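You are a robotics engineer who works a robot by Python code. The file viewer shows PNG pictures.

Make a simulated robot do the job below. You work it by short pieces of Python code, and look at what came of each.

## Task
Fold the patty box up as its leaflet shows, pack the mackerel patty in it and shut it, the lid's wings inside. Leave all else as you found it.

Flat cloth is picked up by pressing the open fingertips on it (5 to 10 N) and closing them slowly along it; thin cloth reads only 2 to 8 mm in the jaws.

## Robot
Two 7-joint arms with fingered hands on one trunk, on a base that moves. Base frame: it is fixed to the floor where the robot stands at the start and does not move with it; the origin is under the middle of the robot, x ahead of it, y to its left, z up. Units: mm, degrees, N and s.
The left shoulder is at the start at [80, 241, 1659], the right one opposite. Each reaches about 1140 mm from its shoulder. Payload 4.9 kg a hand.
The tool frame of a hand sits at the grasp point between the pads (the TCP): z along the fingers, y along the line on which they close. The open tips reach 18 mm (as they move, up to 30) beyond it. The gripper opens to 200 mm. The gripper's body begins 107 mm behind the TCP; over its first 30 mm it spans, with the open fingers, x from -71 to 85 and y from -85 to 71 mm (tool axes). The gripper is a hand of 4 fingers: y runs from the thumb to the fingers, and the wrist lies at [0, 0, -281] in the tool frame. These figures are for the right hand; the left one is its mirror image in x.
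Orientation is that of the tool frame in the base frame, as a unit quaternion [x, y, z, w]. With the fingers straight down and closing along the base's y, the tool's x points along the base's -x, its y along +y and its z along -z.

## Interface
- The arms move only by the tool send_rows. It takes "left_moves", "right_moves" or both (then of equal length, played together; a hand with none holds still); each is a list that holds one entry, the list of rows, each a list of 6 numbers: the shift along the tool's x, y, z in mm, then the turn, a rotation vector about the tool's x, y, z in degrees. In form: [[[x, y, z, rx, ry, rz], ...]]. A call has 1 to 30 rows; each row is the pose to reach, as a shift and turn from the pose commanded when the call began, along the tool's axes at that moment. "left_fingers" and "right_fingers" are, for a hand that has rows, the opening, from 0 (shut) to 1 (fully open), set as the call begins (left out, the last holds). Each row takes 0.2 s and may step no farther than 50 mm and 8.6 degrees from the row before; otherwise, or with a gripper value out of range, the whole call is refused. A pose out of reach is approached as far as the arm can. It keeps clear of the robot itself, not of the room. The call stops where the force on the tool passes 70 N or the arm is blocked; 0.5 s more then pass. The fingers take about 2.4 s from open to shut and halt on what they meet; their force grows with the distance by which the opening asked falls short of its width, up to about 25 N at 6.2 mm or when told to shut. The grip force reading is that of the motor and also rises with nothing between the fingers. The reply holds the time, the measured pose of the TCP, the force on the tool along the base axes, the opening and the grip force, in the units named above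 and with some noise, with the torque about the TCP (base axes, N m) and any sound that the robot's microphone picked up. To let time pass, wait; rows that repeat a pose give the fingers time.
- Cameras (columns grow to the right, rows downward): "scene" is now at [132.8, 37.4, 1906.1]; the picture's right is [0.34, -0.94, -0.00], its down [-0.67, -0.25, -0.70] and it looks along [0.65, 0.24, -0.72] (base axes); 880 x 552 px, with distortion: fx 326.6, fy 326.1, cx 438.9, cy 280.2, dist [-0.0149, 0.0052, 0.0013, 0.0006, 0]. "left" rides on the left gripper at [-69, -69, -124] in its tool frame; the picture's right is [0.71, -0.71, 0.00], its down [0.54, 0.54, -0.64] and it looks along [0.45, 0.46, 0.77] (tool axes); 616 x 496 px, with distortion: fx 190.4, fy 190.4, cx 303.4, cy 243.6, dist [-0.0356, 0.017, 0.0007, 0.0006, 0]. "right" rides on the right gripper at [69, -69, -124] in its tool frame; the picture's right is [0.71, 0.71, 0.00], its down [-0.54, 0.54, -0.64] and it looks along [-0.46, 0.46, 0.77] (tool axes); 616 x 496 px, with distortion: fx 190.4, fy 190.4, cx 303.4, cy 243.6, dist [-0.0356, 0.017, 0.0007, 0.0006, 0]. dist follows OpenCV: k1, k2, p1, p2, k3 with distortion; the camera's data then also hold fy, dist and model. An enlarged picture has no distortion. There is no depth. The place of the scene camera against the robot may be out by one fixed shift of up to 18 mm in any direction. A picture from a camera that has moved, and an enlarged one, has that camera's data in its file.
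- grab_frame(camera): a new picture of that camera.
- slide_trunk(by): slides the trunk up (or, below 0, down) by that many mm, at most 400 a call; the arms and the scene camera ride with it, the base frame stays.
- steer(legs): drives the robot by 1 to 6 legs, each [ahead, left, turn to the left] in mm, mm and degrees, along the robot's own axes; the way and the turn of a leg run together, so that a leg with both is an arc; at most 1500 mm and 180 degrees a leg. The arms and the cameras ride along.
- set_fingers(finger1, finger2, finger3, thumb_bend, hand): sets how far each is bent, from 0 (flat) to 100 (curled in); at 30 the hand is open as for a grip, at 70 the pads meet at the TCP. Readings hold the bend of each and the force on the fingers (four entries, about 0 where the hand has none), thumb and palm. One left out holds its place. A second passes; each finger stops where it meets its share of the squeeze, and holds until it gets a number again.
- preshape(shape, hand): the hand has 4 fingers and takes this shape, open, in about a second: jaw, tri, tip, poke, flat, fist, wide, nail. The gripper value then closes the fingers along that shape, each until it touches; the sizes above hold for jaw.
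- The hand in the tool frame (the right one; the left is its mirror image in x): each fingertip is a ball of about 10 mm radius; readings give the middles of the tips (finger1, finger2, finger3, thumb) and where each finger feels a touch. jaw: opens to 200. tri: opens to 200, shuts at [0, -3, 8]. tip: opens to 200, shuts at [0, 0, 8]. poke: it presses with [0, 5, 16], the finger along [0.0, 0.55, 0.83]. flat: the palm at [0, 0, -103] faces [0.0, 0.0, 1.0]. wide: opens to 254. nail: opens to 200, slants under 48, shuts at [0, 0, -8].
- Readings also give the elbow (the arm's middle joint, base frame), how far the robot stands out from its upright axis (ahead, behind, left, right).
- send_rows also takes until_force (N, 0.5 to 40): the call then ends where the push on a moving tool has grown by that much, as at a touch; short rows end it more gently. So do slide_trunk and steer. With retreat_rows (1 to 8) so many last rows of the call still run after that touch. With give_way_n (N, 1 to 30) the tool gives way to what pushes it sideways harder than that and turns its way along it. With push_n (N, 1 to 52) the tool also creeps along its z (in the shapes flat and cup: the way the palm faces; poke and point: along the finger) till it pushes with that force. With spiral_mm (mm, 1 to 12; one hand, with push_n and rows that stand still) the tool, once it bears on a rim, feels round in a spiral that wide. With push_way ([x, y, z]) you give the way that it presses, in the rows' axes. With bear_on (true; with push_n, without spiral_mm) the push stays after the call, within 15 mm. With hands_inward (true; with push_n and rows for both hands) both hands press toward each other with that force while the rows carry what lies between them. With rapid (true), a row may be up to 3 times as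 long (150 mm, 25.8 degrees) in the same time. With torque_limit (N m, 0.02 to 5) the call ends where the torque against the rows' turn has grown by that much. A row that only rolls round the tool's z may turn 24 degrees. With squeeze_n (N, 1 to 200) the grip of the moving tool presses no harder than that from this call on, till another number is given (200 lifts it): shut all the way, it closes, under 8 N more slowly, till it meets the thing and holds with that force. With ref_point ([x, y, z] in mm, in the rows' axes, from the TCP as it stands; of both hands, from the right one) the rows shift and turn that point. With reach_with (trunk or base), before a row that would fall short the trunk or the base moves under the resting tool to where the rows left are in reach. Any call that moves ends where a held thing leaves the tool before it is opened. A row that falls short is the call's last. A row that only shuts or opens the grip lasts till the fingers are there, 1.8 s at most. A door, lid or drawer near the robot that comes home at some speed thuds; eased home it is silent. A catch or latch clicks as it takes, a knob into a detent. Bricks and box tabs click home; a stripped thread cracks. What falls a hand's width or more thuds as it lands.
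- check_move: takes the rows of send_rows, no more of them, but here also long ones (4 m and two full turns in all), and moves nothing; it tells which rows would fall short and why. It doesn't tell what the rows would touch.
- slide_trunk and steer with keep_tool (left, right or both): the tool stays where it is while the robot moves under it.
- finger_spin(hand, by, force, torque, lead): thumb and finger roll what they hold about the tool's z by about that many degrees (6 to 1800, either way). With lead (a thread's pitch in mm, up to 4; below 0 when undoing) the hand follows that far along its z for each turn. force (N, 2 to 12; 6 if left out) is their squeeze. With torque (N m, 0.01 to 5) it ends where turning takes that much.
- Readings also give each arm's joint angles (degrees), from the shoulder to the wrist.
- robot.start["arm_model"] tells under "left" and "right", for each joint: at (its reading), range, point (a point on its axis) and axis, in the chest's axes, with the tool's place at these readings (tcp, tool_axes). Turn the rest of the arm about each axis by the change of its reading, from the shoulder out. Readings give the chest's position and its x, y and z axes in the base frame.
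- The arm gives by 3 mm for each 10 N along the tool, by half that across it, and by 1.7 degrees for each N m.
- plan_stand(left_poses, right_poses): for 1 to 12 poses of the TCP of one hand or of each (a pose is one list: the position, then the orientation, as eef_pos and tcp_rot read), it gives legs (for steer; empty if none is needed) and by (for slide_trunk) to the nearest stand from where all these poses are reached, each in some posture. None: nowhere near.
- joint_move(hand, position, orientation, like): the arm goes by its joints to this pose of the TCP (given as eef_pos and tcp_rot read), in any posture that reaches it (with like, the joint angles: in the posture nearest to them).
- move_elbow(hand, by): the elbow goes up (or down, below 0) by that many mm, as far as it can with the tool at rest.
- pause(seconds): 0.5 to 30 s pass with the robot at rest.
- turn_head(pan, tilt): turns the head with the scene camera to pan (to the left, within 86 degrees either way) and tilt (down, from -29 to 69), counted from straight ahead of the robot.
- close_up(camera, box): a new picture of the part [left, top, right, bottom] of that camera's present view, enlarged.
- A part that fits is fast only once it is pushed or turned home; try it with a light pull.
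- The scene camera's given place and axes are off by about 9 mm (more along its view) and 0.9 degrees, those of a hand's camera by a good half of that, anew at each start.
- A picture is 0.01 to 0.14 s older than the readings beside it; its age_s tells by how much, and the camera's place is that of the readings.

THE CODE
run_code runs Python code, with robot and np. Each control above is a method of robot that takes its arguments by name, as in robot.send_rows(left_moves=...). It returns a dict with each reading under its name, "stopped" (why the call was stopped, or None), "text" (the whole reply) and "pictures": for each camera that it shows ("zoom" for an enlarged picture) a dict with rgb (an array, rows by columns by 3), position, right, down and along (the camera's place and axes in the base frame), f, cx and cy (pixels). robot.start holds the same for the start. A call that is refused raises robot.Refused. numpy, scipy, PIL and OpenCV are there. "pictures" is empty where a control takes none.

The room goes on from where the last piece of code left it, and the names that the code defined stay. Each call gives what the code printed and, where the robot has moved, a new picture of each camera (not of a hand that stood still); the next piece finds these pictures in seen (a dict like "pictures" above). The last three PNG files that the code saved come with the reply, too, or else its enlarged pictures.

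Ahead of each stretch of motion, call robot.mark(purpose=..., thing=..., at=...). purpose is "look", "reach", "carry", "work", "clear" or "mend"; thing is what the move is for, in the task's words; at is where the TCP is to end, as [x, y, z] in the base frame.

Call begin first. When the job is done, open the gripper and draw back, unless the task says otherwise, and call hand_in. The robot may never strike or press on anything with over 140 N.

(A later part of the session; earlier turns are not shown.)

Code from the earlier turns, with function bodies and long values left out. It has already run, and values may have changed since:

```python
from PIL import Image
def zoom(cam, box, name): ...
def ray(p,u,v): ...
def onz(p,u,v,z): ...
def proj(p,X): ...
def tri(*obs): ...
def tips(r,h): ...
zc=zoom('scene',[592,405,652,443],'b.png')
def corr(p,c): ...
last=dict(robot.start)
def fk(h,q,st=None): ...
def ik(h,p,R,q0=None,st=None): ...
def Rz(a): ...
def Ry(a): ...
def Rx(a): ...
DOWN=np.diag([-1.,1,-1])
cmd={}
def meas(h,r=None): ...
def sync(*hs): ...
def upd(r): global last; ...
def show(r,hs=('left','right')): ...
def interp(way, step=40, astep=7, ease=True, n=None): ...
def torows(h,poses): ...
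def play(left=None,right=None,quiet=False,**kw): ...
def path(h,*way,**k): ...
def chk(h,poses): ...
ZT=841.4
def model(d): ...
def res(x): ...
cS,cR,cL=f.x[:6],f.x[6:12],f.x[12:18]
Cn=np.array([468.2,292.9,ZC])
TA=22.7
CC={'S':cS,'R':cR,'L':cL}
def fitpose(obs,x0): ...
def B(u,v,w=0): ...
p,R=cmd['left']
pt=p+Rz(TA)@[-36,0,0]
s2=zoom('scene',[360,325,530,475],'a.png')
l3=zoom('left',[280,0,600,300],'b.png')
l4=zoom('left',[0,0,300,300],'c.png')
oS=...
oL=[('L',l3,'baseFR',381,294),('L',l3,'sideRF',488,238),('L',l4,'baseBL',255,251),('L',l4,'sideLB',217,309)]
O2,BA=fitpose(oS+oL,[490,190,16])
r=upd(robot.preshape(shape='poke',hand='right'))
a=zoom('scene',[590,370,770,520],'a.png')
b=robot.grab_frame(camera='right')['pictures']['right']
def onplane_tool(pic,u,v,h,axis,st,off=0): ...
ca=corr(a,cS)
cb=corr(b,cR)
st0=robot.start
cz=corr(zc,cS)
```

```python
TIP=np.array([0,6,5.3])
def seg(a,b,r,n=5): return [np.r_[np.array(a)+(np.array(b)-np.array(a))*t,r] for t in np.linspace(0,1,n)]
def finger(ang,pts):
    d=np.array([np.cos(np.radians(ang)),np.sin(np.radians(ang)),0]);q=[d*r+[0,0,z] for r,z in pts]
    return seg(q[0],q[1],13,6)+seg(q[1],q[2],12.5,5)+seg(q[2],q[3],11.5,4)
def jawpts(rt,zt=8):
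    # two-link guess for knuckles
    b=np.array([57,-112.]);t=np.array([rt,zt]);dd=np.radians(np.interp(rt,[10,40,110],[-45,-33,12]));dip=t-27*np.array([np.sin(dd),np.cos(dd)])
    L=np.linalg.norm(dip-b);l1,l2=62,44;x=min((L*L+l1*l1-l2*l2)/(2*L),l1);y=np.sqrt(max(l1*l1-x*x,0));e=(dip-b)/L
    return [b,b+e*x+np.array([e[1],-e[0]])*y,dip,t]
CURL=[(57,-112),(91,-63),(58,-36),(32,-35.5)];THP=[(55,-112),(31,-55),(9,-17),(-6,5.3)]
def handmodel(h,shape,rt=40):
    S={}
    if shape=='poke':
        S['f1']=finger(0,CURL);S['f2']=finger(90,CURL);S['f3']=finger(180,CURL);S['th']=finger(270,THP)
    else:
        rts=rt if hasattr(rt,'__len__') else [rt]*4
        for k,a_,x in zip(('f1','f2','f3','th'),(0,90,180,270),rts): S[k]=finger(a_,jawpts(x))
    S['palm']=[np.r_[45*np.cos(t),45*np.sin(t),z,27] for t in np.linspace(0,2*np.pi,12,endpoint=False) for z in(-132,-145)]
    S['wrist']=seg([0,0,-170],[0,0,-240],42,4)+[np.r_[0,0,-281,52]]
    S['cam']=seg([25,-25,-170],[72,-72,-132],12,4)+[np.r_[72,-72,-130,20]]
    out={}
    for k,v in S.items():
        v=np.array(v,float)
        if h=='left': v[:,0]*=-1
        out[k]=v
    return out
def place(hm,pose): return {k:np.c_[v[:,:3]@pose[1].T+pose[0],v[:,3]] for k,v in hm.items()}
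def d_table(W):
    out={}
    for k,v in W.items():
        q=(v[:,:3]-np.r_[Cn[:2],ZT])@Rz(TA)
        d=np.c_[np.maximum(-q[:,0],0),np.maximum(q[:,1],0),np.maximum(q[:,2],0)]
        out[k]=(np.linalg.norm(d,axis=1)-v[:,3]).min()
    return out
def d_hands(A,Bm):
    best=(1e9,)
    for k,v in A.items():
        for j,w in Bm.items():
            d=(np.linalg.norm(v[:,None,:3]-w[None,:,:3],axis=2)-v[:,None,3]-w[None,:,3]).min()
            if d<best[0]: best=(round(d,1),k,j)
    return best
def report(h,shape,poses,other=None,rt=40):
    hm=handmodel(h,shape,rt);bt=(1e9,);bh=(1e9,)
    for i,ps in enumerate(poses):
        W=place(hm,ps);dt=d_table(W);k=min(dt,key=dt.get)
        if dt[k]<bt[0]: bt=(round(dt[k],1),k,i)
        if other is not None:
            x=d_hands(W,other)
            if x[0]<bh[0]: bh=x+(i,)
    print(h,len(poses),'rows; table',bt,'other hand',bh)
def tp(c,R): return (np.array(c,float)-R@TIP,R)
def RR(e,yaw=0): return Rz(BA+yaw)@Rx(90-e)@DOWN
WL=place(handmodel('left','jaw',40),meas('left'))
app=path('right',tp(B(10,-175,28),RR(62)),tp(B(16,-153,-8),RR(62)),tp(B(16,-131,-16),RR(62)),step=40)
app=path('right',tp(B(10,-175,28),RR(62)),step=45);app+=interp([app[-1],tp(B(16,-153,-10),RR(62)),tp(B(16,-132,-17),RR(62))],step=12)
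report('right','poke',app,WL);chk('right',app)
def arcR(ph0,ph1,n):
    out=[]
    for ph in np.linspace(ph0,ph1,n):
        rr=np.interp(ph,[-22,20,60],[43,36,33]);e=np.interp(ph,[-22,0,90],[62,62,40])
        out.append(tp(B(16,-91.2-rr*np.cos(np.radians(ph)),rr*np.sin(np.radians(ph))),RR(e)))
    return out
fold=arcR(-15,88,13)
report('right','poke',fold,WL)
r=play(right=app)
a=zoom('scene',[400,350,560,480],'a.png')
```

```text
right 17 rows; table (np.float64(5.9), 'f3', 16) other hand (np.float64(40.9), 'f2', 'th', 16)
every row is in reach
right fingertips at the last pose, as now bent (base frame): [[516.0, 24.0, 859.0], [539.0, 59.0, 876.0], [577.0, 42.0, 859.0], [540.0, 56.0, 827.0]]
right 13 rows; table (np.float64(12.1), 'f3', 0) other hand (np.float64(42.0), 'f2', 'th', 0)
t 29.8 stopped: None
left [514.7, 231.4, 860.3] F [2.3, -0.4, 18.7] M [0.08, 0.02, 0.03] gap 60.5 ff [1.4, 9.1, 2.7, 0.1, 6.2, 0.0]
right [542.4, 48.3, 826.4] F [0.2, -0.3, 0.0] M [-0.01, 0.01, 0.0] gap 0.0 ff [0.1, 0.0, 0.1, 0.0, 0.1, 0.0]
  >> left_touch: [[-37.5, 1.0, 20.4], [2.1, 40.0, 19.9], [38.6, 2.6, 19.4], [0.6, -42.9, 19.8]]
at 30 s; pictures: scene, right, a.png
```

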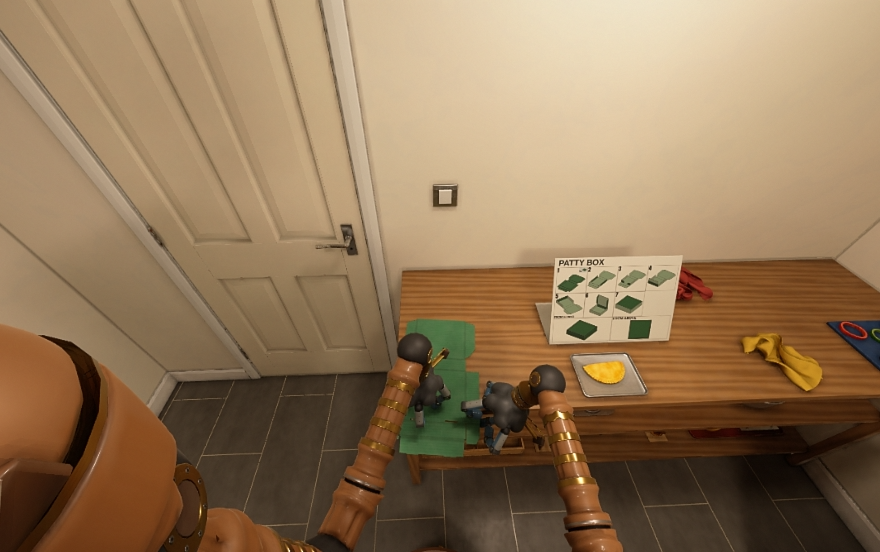

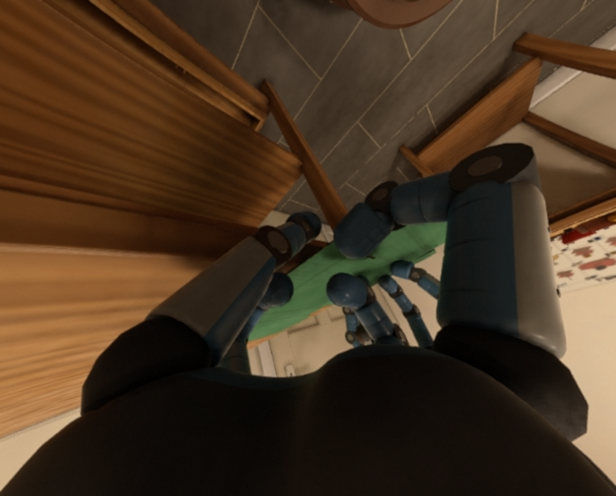

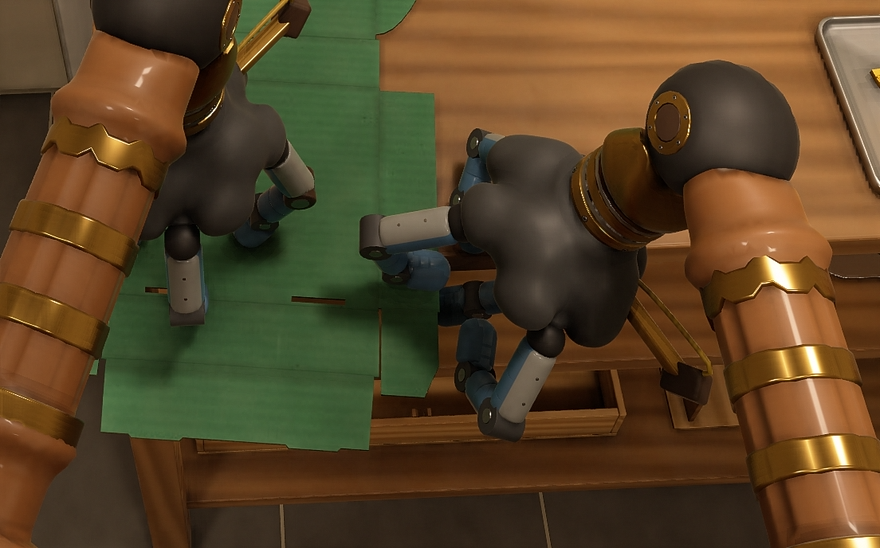

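```python
robot.mark(purpose='work',thing='right side wall of the patty box',at=list(fold[-1][0]))
r=play(right=fold)
print(r['right_fingertips'],r.get('right_touch'))
a=zoom('scene',[400,350,560,480],'a.png')
b=zoom('left',[300,0,616,300],'b.png')
```

```text
t 32.9 stopped: None
left [514.6, 231.5, 860.4] F [1.1, 1.8, 19.5] M [0.11, 0.03, -0.07] gap 60.1 ff [0.0, 11.2, 0.0, 0.0, 8.1, 0.0]
right [532.5, 85.9, 874.5] F [1.1, -3.6, -0.4] M [-0.05, 0.0, 0.03] gap 0.0 ff [0.0, 0.1, 0.1, 0.0, 3.9, 0.0]
  >> left_touch: [-, [1.5, 40.2, 20.2], -, [0.7, -43.1, 19.4]]
  >> right_touch: [-, -, -, [0.3, -1.1, 19.9]]
[[34.6, 0.4, -39.0], [0.3, 33.8, -38.7], [-34.4, 0.1, -38.4], [0.0, 0.1, 7.8]] [None, None, None, [0.3, -1.1, 19.9]]
at 33 s; pictures: scene, right, a.png, b.png
```

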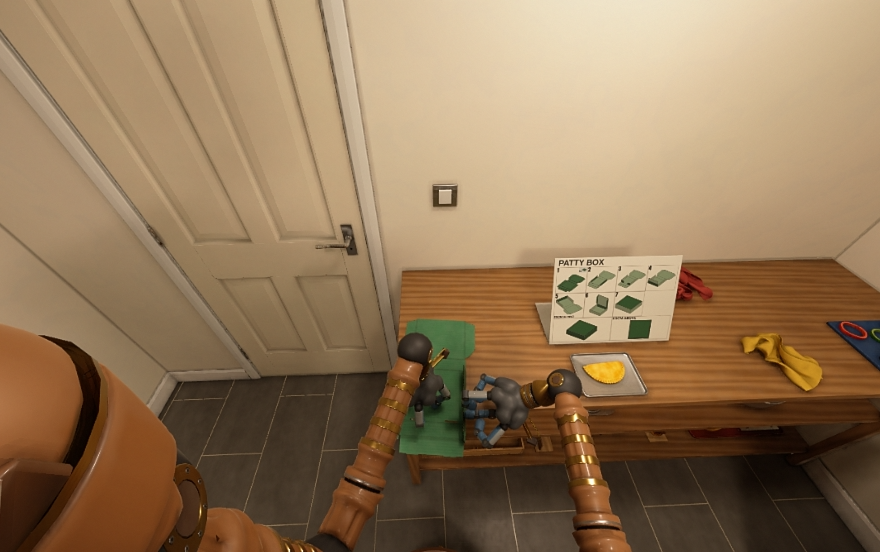

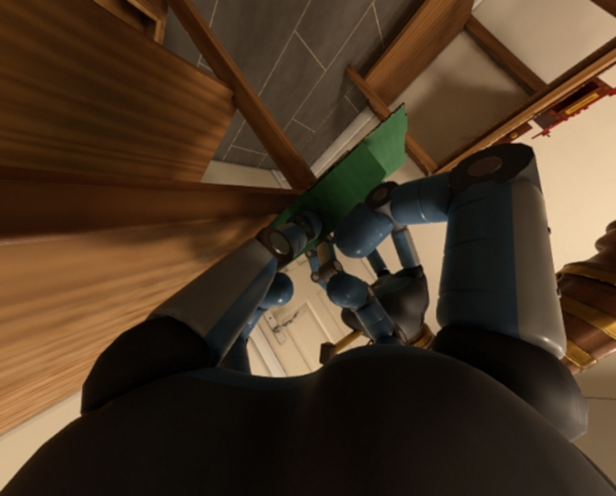

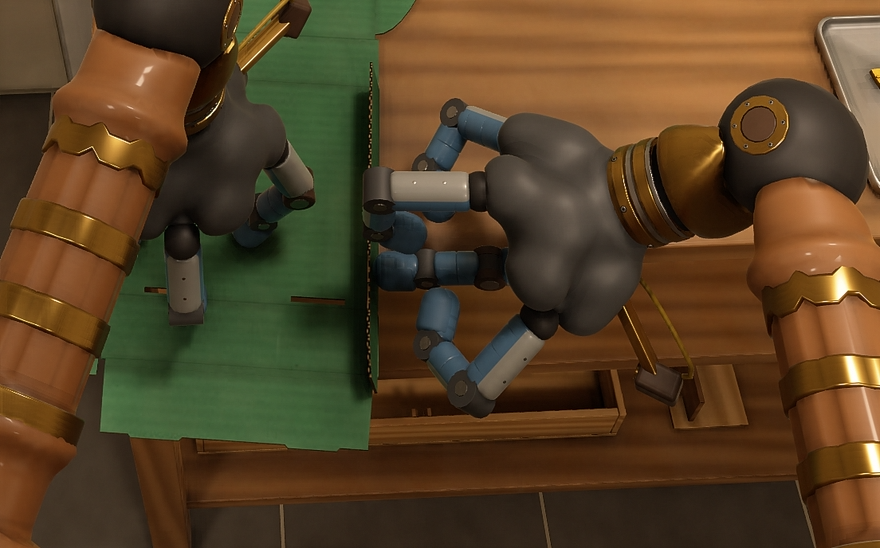

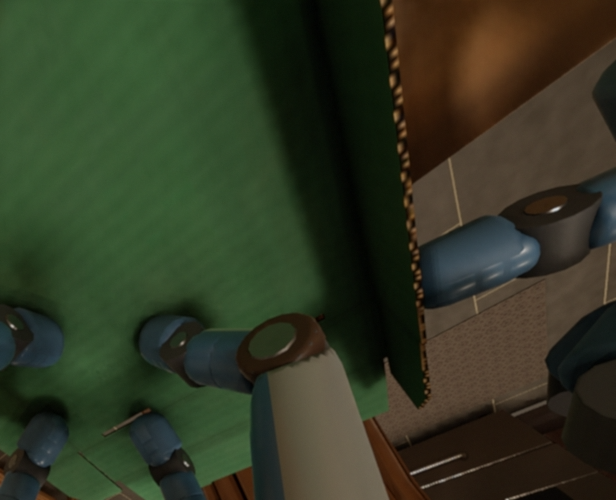

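```python
TIP=np.array([0,0,7.8]);THP=[(55,-112),(35,-54),(15,-15),(0,7.8)];CURL=[(57,-112),(91,-64),(60,-38),(34.5,-38.7)]
def rayB(c,pic,u,v):
    o,d=ray(corr(pic,CC[c]),u,v);Rb=Rz(BA);return Rb.T@(o-O2),Rb.T@d
def circ(c,pic,u,v,axis,cen,rad):
    # points where the ray meets a cylinder round a hinge along axis (0=u,1=v) through cen=(other coord,w)
    o,d=rayB(c,pic,u,v);k=[1-axis,2];oo=o[k]-np.array(cen);dd=d[k]
    A=dd@dd;Bq=2*oo@dd;Cq=oo@oo-rad*rad;D=Bq*Bq-4*A*Cq
    if D<0: print('miss');D=0
    out=[]
    for t in((-Bq-D**.5)/2/A,(-Bq+D**.5)/2/A):
        X=o+t*d;e=oo+t*dd;out.append((X.round(1).tolist(),round(float(np.degrees(np.arctan2(e[1],e[0]))),1)))
    return out
print(circ('S',a,371,65,0,(-91.2,-1),41),circ('S',a,368,340,0,(-91.2,-1),41))
print(circ('L',b,386,2,0,(-91.2,-1),41),circ('L',b,415,250,0,(-91.2,-1),41))
def tipB(h): p,R=meas(h);return (Rz(-BA)@(p+R@np.array(last[h+'_fingertips'][3])-O2)).round(1)
print(tipB('right'))
r=play(right=path('right',tp(B(16,-116,36),RR(40)),step=8))
a=zoom('scene',[400,350,560,480],'a.png')
b=zoom('left',[300,0,616,300],'b.png')
```

```text
[([162.5, -82.2, 39.0], 77.3), ([211.1, -86.0, -41.7], -82.7)] [([-36.2, -82.0, 39.0], 77.1), ([-5.4, -85.8, -41.6], -82.5)]
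[([102.5, -84.4, 39.4], 80.4), ([90.5, -123.1, -26.8], -141.0)] [([39.9, -84.4, 39.4], 80.4), ([-10.3, -123.1, -26.7], -141.1)]
[ 16.1 -94.5  26.3]
t 34.2 stopped: None
left [515.8, 229.0, 860.9] F [0.7, 0.7, 19.3] M [-0.01, -0.1, -0.02] gap 60.3 ff [3.3, 7.3, 1.1, 0.0, 7.5, 0.1]
right [539.7, 65.2, 884.0] F [0.1, -0.8, 0.5] M [0.03, -0.03, 0.02] gap 0.0 ff [0.0, 0.1, 0.1, 0.0, 0.7, 0.0]
  >> left_touch: [[-37.9, 0.9, 18.8], [-1.4, 35.6, 18.7], [39.4, 3.0, 19.4], [2.5, -41.8, 19.1]]
  >> right_touch: [-, -, -, [-0.8, 6.7, 13.8]]
at 34 s; pictures: scene, right, a.png, b.png
```

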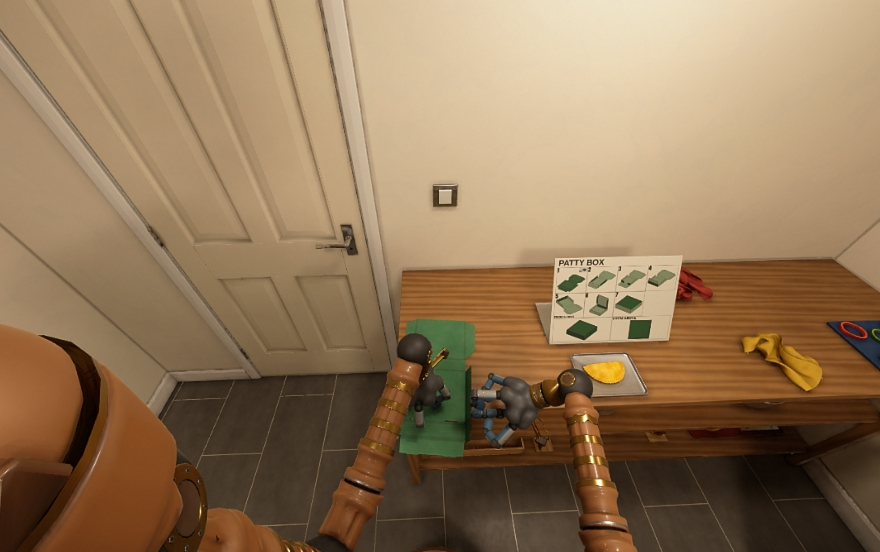

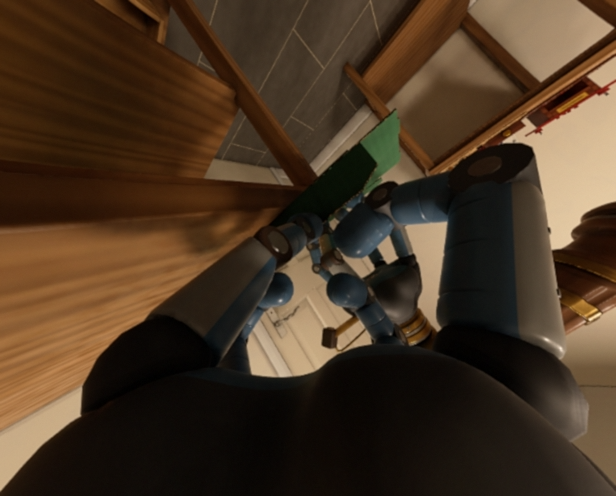

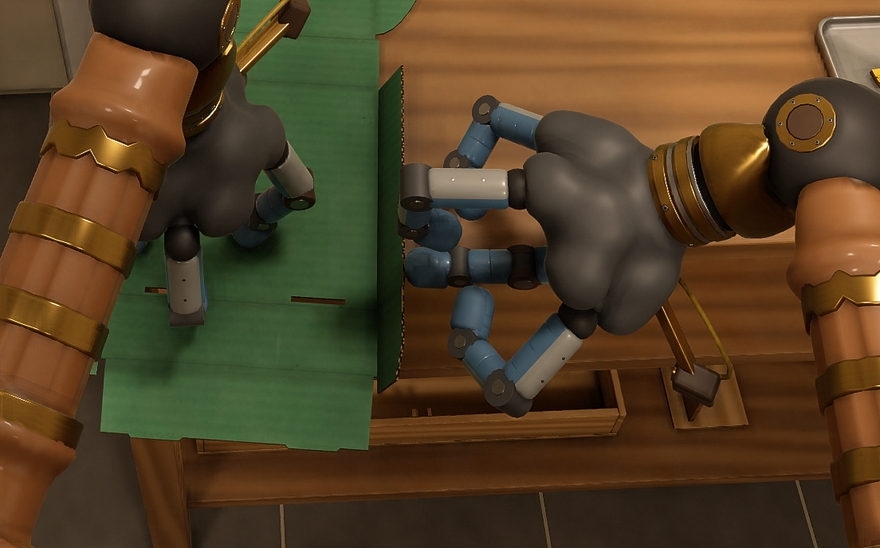

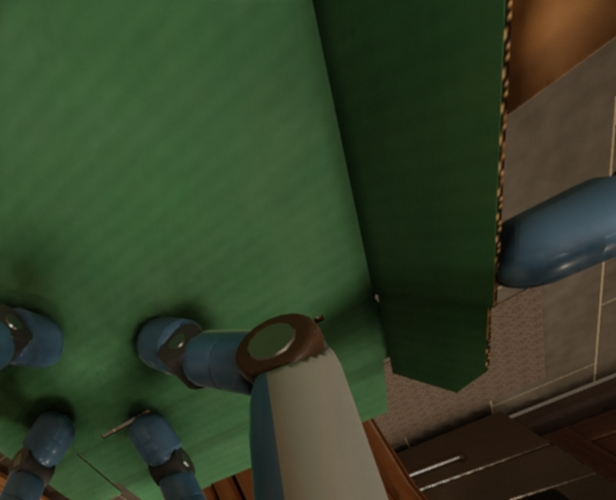

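```python
print(circ('S',a,402,67,0,(-91.2,-1),41)[0],circ('S',a,401,345,0,(-91.2,-1),41)[0],circ('L',b,510,2,0,(-91.2,-1),41)[0],tipB('right'))
def arcpt(ph,rr=33): return B(16,-91.2-rr*np.cos(np.radians(ph)),-1+rr*np.sin(np.radians(ph)))
pp=path('right',tp(arcpt(75),RR(40)),tp(arcpt(95),RR(40)),tp(arcpt(111),RR(40)),step=8)
report('right','poke',pp,WL)
r=play(right=pp)
print(tipB('right'),r.get('right_touch'))
a=zoom('scene',[400,350,560,480],'a.png')
b=zoom('left',[300,0,616,300],'b.png')
r=play(right=path('right',tp(B(18,-105,42),RR(40)),tp(B(30,-120,70),RR(45)),step=15))
c=zoom('scene',[400,350,560,480],'c.png')
```

```text
([163.2, -104.9, 37.6], 109.5) ([-37.6, -102.8, 38.3], 106.4) ([84.9, -107.4, 36.6], 113.3) [  17.5 -116.3   36.9]
right 6 rows; table (np.float64(25.1), 'th', 5) other hand (np.float64(36.0), 'f2', 'th', 5)
t 35.9 stopped: None
left [515.8, 228.9, 861.1] F [0.7, 1.5, 19.1] M [-0.05, -0.12, 0.03] gap 59.9 ff [4.7, 4.5, 3.4, 0.0, 7.2, 0.0]
right [526.5, 98.9, 878.4] F [0.5, -2.1, 1.3] M [-0.05, -0.01, 0.03] gap 0.0 ff [0.0, 0.0, 0.1, 0.1, 2.8, 0.1]
  >> left_touch: [[-38.8, -0.4, 19.1], [2.8, 38.3, 19.4], [39.2, 0.2, 19.0], [2.1, -40.6, 18.7]]
  >> right_touch: [-, -, -, [0.2, -3.2, 20.4]]
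[ 14.6 -80.   28.7] [None, None, None, [0.2, -3.2, 20.4]]
t 37.6 stopped: None
left [515.8, 229.4, 861.3] F [0.5, 2.3, 20.1] M [0.11, -0.18, -0.07] gap 59.8 ff [8.1, 4.9, 3.7, 0.1, 4.2, 0.0]
right [552.0, 65.7, 918.8] F [-0.2, -0.7, 0.0] M [0.0, 0.03, 0.02] gap 0.0 ff [0.0, 0.1, 0.0, 0.0, 0.0, 0.0]
  >> left_touch: [[-38.2, 0.0, 19.1], [2.4, 37.8, 18.9], [39.2, -0.8, 19.9], [3.3, -42.2, 19.6]]
at 38 s; pictures: scene, right, a.png, b.png, c.png
```

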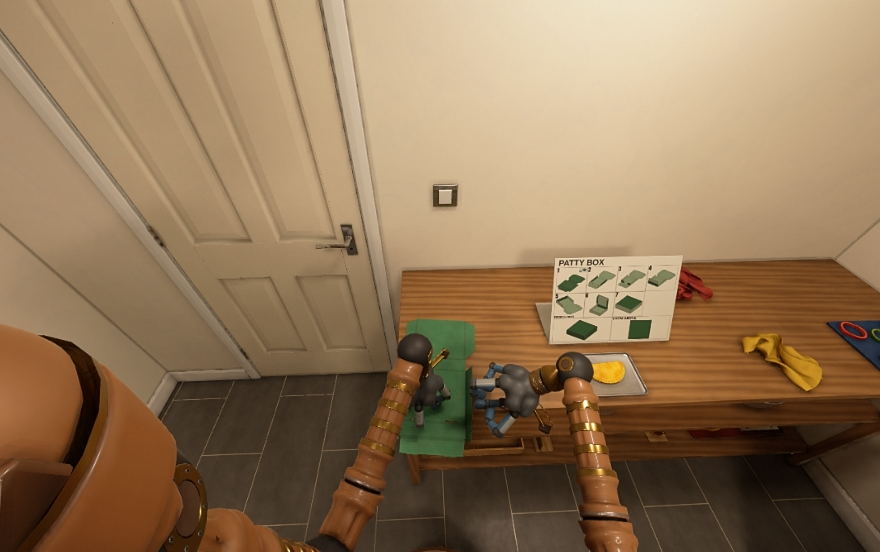

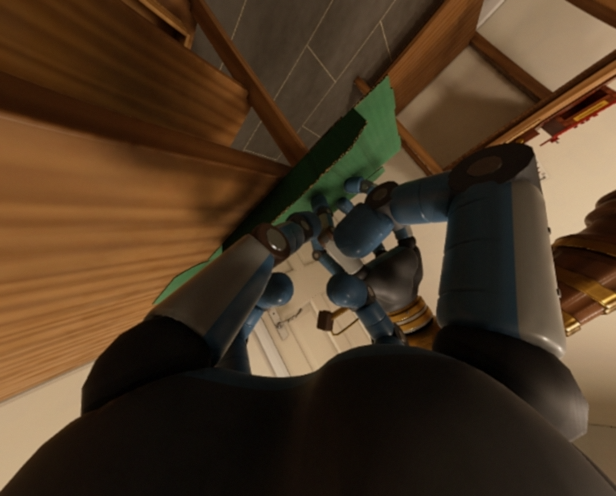

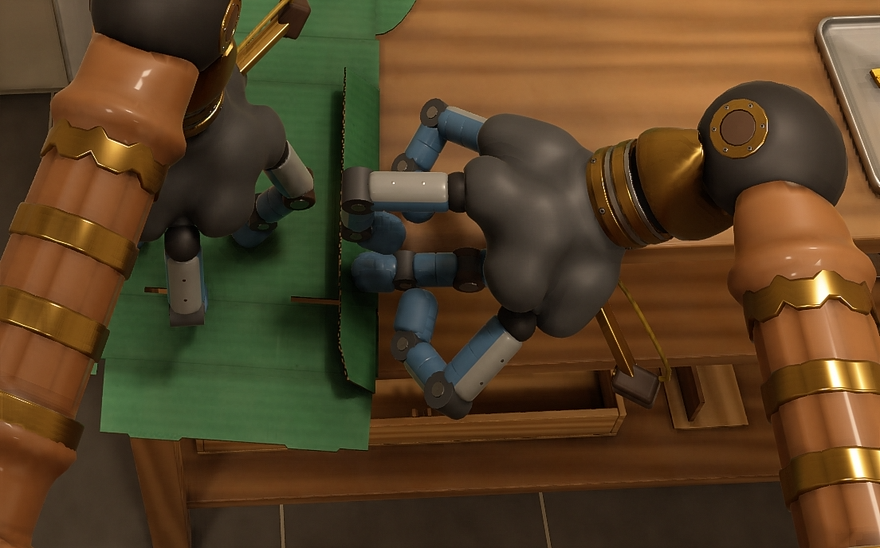

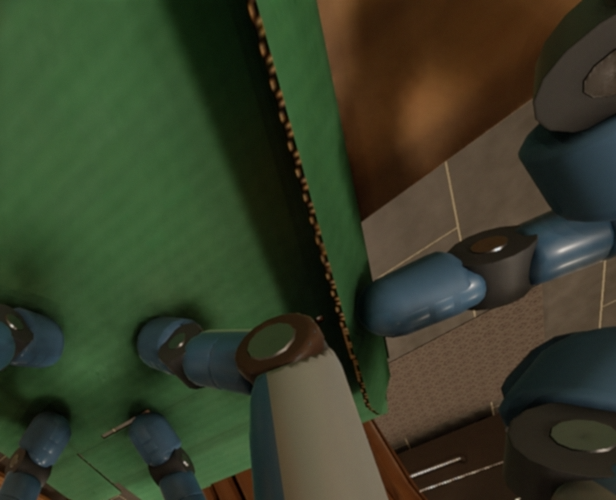

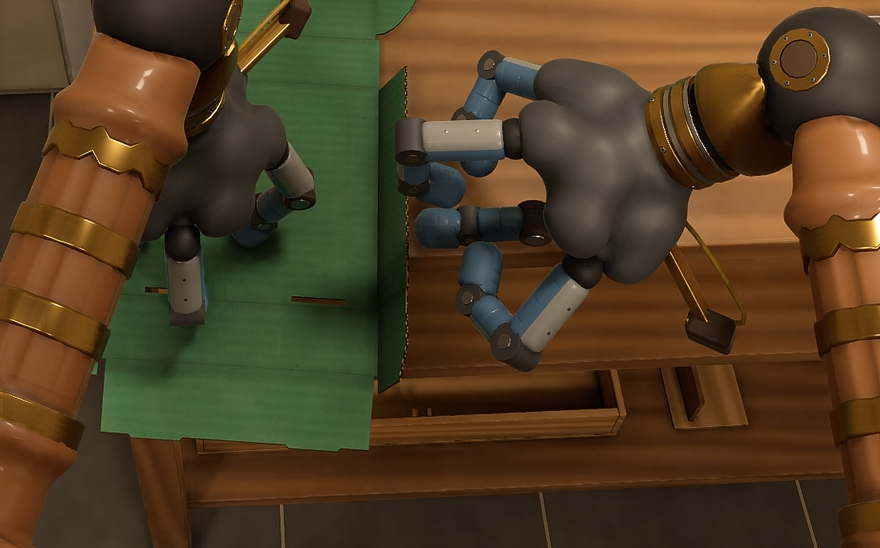

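```python
print(circ('S',a,345,69,0,(-91.2,-1),41)[0],circ('S',a,340,300,0,(-91.2,-1),41)[0],circ('L',b,250,2,0,(-91.2,-1),41)[0])
print(circ('S',c,405,68,0,(-91.2,-1),41)[0],circ('S',c,408,310,0,(-91.2,-1),41)[0])
b=zoom('left',[300,0,616,300],'b.png')
c=zoom('scene',[440,360,500,450],'c.png')
```

```text
([164.2, -62.9, 28.7], 46.3) ([-7.9, -63.5, 29.2], 47.4) ([120.4, -64.2, 29.8], 48.7)
([162.9, -107.1, 36.8], 112.8) ([-14.7, -107.5, 36.6], 113.4)
at 38 s; pictures: b.png, c.png
```

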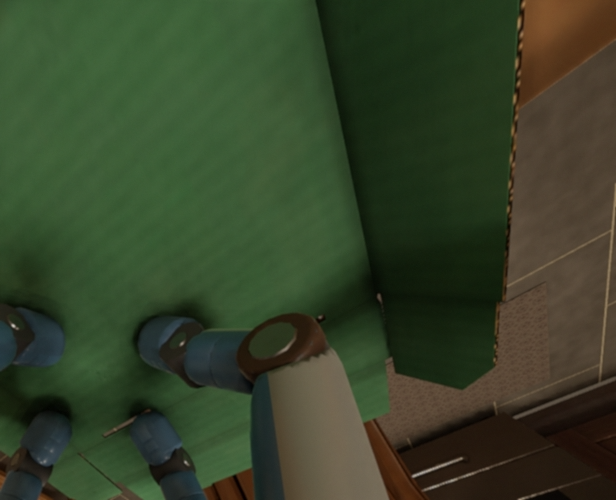

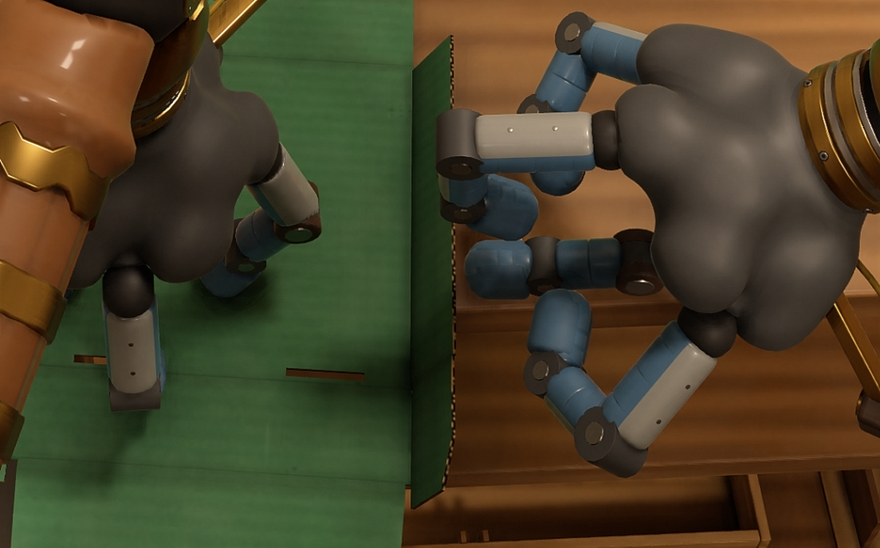

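```python
pp=path('right',tp(arcpt(62,42),RR(45)),tp(arcpt(80),RR(45)),tp(arcpt(100),RR(45)),tp(arcpt(120),RR(45)),tp(arcpt(140),RR(45)),step=12)
report('right','poke',pp,WL)
r=play(right=pp+[pp[-1]]*3)
print(tipB('right'),r.get('right_touch'))
a=zoom('scene',[400,350,560,480],'a.png')
r=play(right=path('right',tp(B(18,-80,40),RR(45)),tp(B(30,-105,65),RR(48)),step=15))
c=zoom('scene',[400,350,560,480],'c.png')
```

```text
right 9 rows; table (np.float64(16.3), 'th', 8) other hand (np.float64(15.4), 'f2', 'palm', 8)
t 40.5 stopped: None
left [514.9, 229.9, 861.3] F [0.5, 3.5, 20.8] M [0.23, -0.03, -0.1] gap 59.6 ff [4.9, 9.5, 3.2, 0.0, 5.4, 0.1]
right [526.6, 105.9, 871.1] F [0.8, -12.8, 9.1] M [-0.1, 0.04, 0.06] gap 0.0 ff [0.0, 0.1, 0.0, 0.1, 14.3, 0.1]
  >> left_touch: [[-38.5, -1.8, 20.4], [3.3, 38.7, 20.1], [38.9, -3.0, 19.2], [3.3, -42.2, 18.8]]
  >> right_touch: [-, -, -, [0.4, -3.0, 19.7]]
[ 16.2 -74.7  20.4] [None, None, None, [0.4, -3.0, 19.7]]
t 42.2 stopped: None
left [515.0, 229.9, 860.9] F [1.2, 1.2, 16.9] M [0.02, -0.1, -0.18] gap 61.6 ff [2.2, 7.5, 3.0, 0.0, 7.8, 0.0]
right [547.6, 79.9, 913.0] F [1.2, -0.2, -0.6] M [-0.02, 0.04, 0.03] gap 0.0 ff [0.1, 0.0, 0.0, 0.0, 0.1, 0.0]
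  >> left_touch: [[-37.7, -0.8, 19.3], [2.3, 38.2, 19.0], [39.0, -5.0, 19.0], [1.9, -41.6, 19.1]]
at 42 s; pictures: scene, right, a.png, c.png
```

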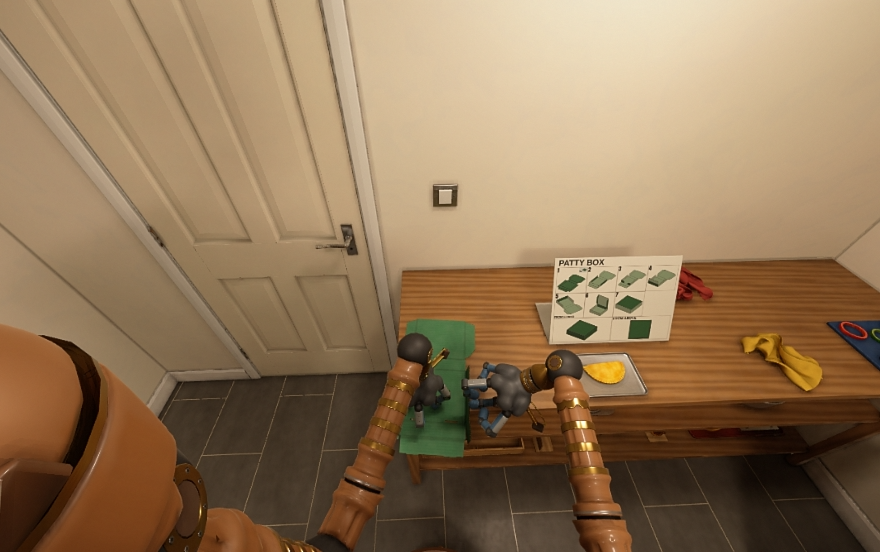

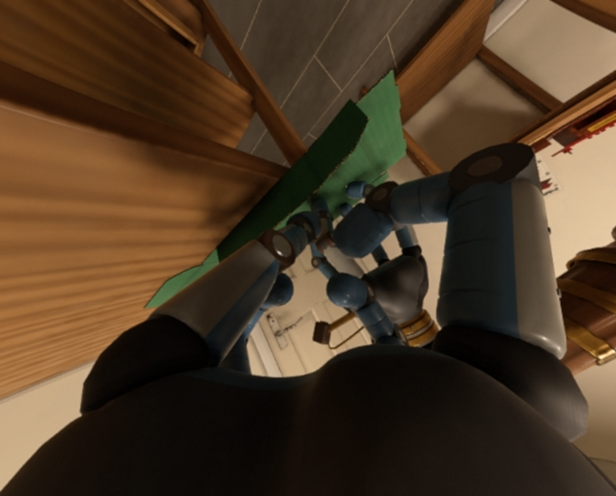

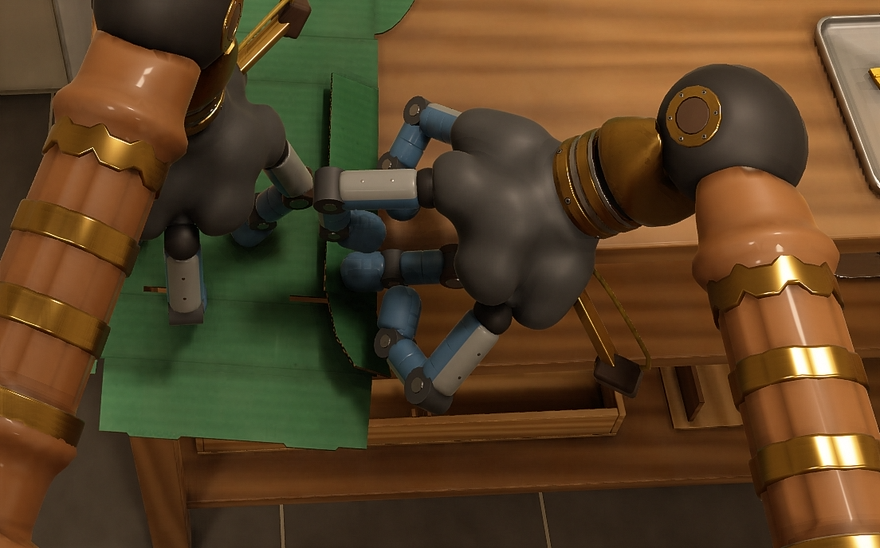

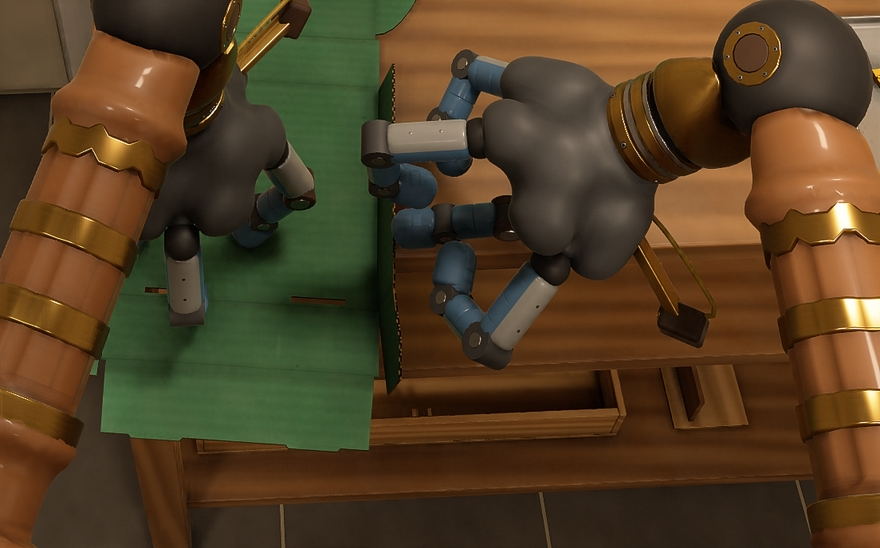

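```python
print(circ('S',a,332,75,0,(-91.2,-1),41)[0],circ('S',a,328,300,0,(-91.2,-1),41)[0])
print(circ('S',c,393,64,0,(-91.2,-1),41)[0],circ('S',c,395,300,0,(-91.2,-1),41)[0])
b=zoom('left',[300,0,616,300],'b.png')
c=zoom('scene',[440,400,500,450],'c.png')
a2=zoom('right',[250,60,420,220],'a.png')
```

```text
([165.2, -54.2, 16.7], 25.5) ([-5.5, -56.4, 20.7], 31.9)
([164.1, -97.9, 39.4], 99.5) ([-9.8, -98.8, 39.3], 100.7)
at 42 s; pictures: b.png, c.png, a.png
```

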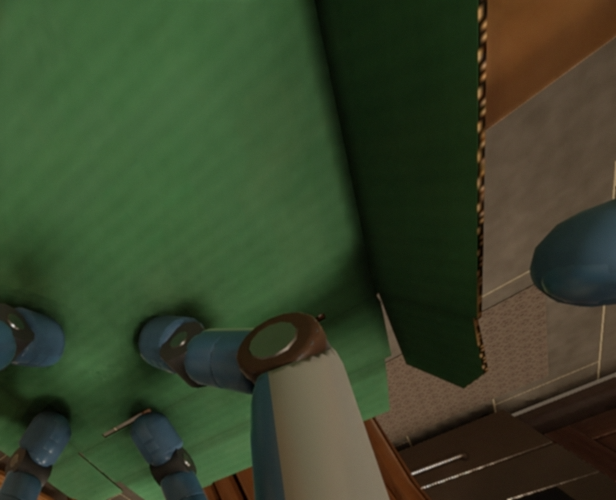

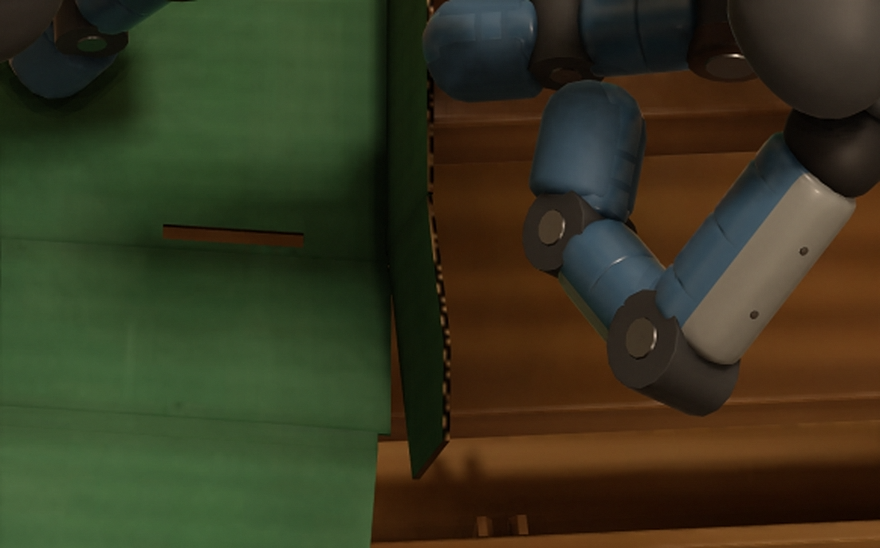

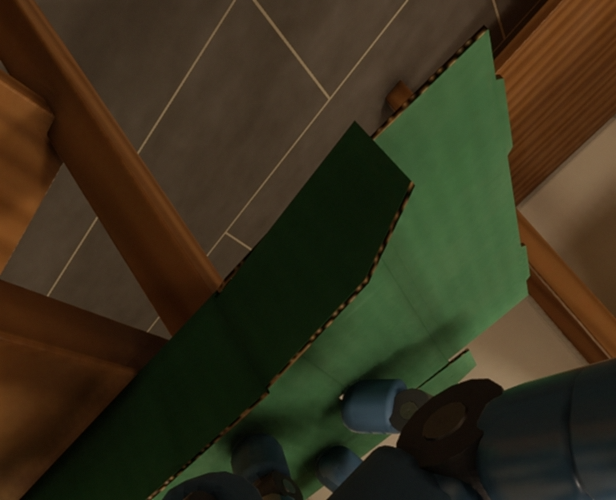

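```python
def Rp(e,az):
    # poke orientation: tool z points e deg below horizontal toward azimuth az (box frame, 0=+u, 90=+v), thumb underneath
    return Rz(BA+az-90)@Rx(90-e)@DOWN
def Rj(Pp,k=45):
    return Rp(Pp,0)@Rz(k)
def jawpose(F,Pp,d,v0=15,k=45):
    f_=np.array([np.sin(np.radians(Pp)),np.cos(np.radians(Pp))]);c_=np.array(F)-d*f_;R=Rj(Pp,k)
    return (B(c_[0],v0,c_[1])-R@[0,0,8],R)
def leftwall(u=20,az=-72):
    out=[]
    for ph in [-21,-10,0,10,22,35,48,61,74,87,100,112,122,129]:
        rr=np.interp(ph,[-21,0,22,60],[47,42,36,33]);e=np.interp(ph,[-21,0,90],[62,62,45])
        out.append(tp(B(u,91.2+rr*np.cos(np.radians(ph)),-1+rr*np.sin(np.radians(ph))),Rp(e,az)))
    return out
def ear(sg,e=80,az=0,w=27,phs=(-25,-5,15,35,55,75,95,115,130,142)):
    return [tp(B(-40*np.cos(np.radians(ph)),sg*(94-40*np.sin(np.radians(ph))),w),Rp(e,az)) for ph in phs]
rollK=[((-85,55),60,25),((-45,62),60,25),((-12,72),60,25),((15,70),60,25),((33,52),60,25),((36,32),82,25),((28,20),92,20.5),((15,17),92,14)]
def allleft(v0):
    hp=handmodel('left','poke');o=[('wall',place(hp,x)) for x in leftwall()]+[('earL',place(hp,x)) for x in ear(1)]+[('earR',place(hp,x)) for x in ear(-1,e=70,az=-20)]
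    o+=[('roll',place(handmodel('left','jaw',d*2**.5),jawpose(F,Pp,d,v0))) for F,Pp,d in rollK];return o
AL=allleft(20)
st17={'chest axes':Rz(17).T.tolist(),'chest position':[4,0,1540]}
hr=handmodel('right','poke')
for (u,v) in((135,-10),(145,-10),(145,-30),(145,10)):
  for e in (50,60):
    for az in (90,120,135,150):
        ps=tp(B(u,v,11),Rp(e,az));W=place(hr,ps);best={}
        for nm,x in AL:
            d=d_hands(x,W)[0];best[nm]=min(best.get(nm,1e9),d)
        # clearance to right wall top edge
        edge={'w':np.array([np.r_[B(uu,-98,39),1] for uu in np.linspace(0,165,30)])}
        q,err=ik('right',*ps,last['right_joint angles'],st17)
        print(u,v,e,az,{k:float(x) for k,x in best.items()},'wall',d_hands(W,edge)[0],q.round(),round(err))
```

```text
135 -10 50 90 {'wall': 94.2, 'earL': 26.6, 'earR': -27.7, 'roll': 2.5} wall -4.4 [  8.  17. -21.  72.  45. -81. -81.] 0
135 -10 50 120 {'wall': 84.7, 'earL': 30.7, 'earR': 3.4, 'roll': 35.8} wall 6.7 [   3.   34.  -24.   48.   52.  -91. -108.] 0
135 -10 50 135 {'wall': 82.1, 'earL': 31.6, 'earR': 22.3, 'roll': 31.5} wall 5.3 [  -4.   45.  -25.   27.   53.  -92. -124.] 0
135 -10 50 150 {'wall': 81.3, 'earL': 34.6, 'earR': 44.1, 'roll': 28.5} wall 3.9 [ -10.   53.  -27.   11.   51.  -91. -140.] 16
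135 -10 60 90 {'wall': 86.4, 'earL': 16.6, 'earR': -29.5, 'roll': -7.3} wall 9.8 [  6.  18. -24.  76.  36. -83. -74.] 0
135 -10 60 120 {'wall': 69.9, 'earL': 10.6, 'earR': -9.4, 'roll': 28.7} wall 17.8 [   4.   30.  -29.   58.   44.  -91. -100.] 0
135 -10 60 135 {'wall': 64.4, 'earL': 13.2, 'earR': 10.0, 'roll': 24.4} wall 13.3 [   0.   37.  -31.   47.   46.  -93. -114.] 0
135 -10 60 150 {'wall': 62.7, 'earL': 20.3, 'earR': 31.7, 'roll': 18.4} wall 10.3 [  -5.   44.  -32.   34.   46.  -94. -129.] 0
145 -10 50 90 {'wall': 100.1, 'earL': 32.5, 'earR': -23.4, 'roll': 3.9} wall -4.1 [  7.  19. -21.  70.  46. -81. -81.] 0
145 -10 50 120 {'wall': 93.7, 'earL': 36.0, 'earR': 8.1, 'roll': 43.6} wall 10.9 [   2.   36.  -24.   44.   52.  -90. -109.] 0
145 -10 50 135 {'wall': 90.9, 'earL': 36.5, 'earR': 29.8, 'roll': 40.4} wall 5.3 [  -7.   50.  -23.   16.   53.  -89. -129.] 0
145 -10 50 150 {'wall': 89.8, 'earL': 38.7, 'earR': 52.1, 'roll': 37.3} wall 4.0 [ -10.   54.  -28.   11.   52.  -91. -140.] 22
145 -10 60 90 {'wall': 88.7, 'earL': 23.1, 'earR': -23.4, 'roll': -7.3} wall 9.9 [  6.  20. -24.  74.  36. -83. -74.] 0
145 -10 60 120 {'wall': 79.4, 'earL': 16.0, 'earR': -2.7, 'roll': 34.6} wall 20.3 [   3.   32.  -28.   55.   44.  -90. -101.] 0
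145 -10 60 135 {'wall': 73.5, 'earL': 17.0, 'earR': 17.9, 'roll': 32.3} wall 13.3 [  -1.   39.  -30.   44.   46.  -92. -115.] 0
145 -10 60 150 {'wall': 71.3, 'earL': 22.6, 'earR': 39.7, 'roll': 25.9} wall 10.4 [  -7.   47.  -31.   28.   47.  -92. -131.] 0
145 -30 50 90 {'wall': 111.5, 'earL': 44.8, 'earR': -17.7, 'roll': 21.2} wall -9.6 [  9.  18. -20.  71.  46. -82. -83.] 0
145 -30 50 120 {'wall': 102.9, 'earL': 52.7, 'earR': 19.4, 'roll': 46.7} wall -0.4 [   4.   35.  -24.   45.   52.  -91. -110.] 0
145 -30 50 135 {'wall': 100.9, 'earL': 53.7, 'earR': 40.1, 'roll': 43.2} wall -4.8 [  -4.   48.  -24.   21.   52.  -91. -128.] 0
145 -30 50 150 {'wall': 100.7, 'earL': 56.6, 'earR': 52.0, 'roll': 41.4} wall -6.1 [  -8.   54.  -28.   11.   51.  -92. -141.] 19
145 -30 60 90 {'wall': 104.3, 'earL': 35.0, 'earR': -23.8, 'roll': 10.7} wall -3.1 [  7.  19. -23.  74.  36. -84. -76.] 0
145 -30 60 120 {'wall': 87.1, 'earL': 32.8, 'earR': 6.9, 'roll': 38.9} wall 6.0 [   5.   31.  -28.   57.   44.  -91. -102.] 0
145 -30 60 135 {'wall': 82.8, 'earL': 35.2, 'earR': 26.8, 'roll': 31.8} wall 1.5 [   2.   38.  -31.   45.   46.  -93. -116.] 0
145 -30 60 150 {'wall': 82.4, 'earL': 41.9, 'earR': 42.3, 'roll': 28.0} wall -0.8 [  -4.   46.  -32.   32.   46.  -94. -131.] 0
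145 10 50 90 {'wall': 81.7, 'earL': 22.3, 'earR': -28.4, 'roll': -13.2} wall 4.8 [  6.  19. -21.  70.  46. -79. -80.] 0
145 10 50 120 {'wall': 87.4, 'earL': 20.1, 'earR': 6.8, 'roll': 30.8} wall 21.2 [  -0.   36.  -24.   43.   53.  -89. -108.] 0
145 10 50 135 {'wall': 83.7, 'earL': 20.0, 'earR': 24.6, 'roll': 40.5} wall 15.2 [  -9.   52.  -22.   11.   53.  -87. -130.] 2
145 10 50 150 {'wall': 81.7, 'earL': 22.2, 'earR': 47.8, 'roll': 37.6} wall 13.2 [ -11.   54.  -28.   11.   52.  -90. -139.] 25
145 10 60 90 {'wall': 70.3, 'earL': 14.2, 'earR': -21.1, 'roll': -20.8} wall 23.3 [  4.  20. -24.  73.  37. -82. -72.] 0
145 10 60 120 {'wall': 73.3, 'earL': 0.8, 'earR': 2.6, 'roll': 20.3} wall 32.4 [   1.   33.  -28.   54.   45.  -89. -100.] 0
145 10 60 135 {'wall': 67.4, 'earL': 0.4, 'earR': 14.9, 'roll': 31.9} wall 24.8 [  -3.   40.  -30.   42.   47.  -91. -114.] 0
145 10 60 150 {'wall': 63.2, 'earL': 4.1, 'earR': 36.4, 'roll': 25.9} wall 21.1 [ -10.   49.  -30.   23.   47.  -90. -132.] 0
at 42 s; pictures: none, as the robot has not moved
```

```python
sync('left')
p,R=cmd['left']
robot.mark(purpose='clear',thing='patty box',at=list(p+[0,0,55]))
r=play(left=path('left',(p+[0,0,15],R),(p+Rz(BA)@[-5,25,55],R),step=20),quiet=True)
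robot.mark(purpose='reach',thing='patty box',at=list(B(142,-15,20)))
r=upd(robot.steer(legs=[[0,0,17]]));show(r);sync()
print(r['robot x, y, heading'],r['chest position'],tipB('right'),Rz(-BA)@(meas('left')[0]-O2))
a=zoom('scene',[430,300,650,480],'a.png')
```

```text
t 45.9 stopped: None
left [410.4, 385.1, 907.5] F [0.0, 0.4, -0.1] M [-0.01, 0.01, 0.01] gap 59.7 ff [0.0, 0.0, 0.1, 0.0, 0.1, 0.1]
right [502.5, 232.9, 912.7] F [-0.7, -0.3, 0.0] M [0.02, -0.02, 0.04] gap 0.0 ff [0.1, 0.0, 0.0, 0.0, 0.0, 0.0]
[-0.2, 0.8, 16.7] [4.1, 1.3, 1539.7] [27.7 54.1 63.4] [-15.1929461  221.10413735  64.3       ]
at 46 s; pictures: scene, right, left, a.png
```

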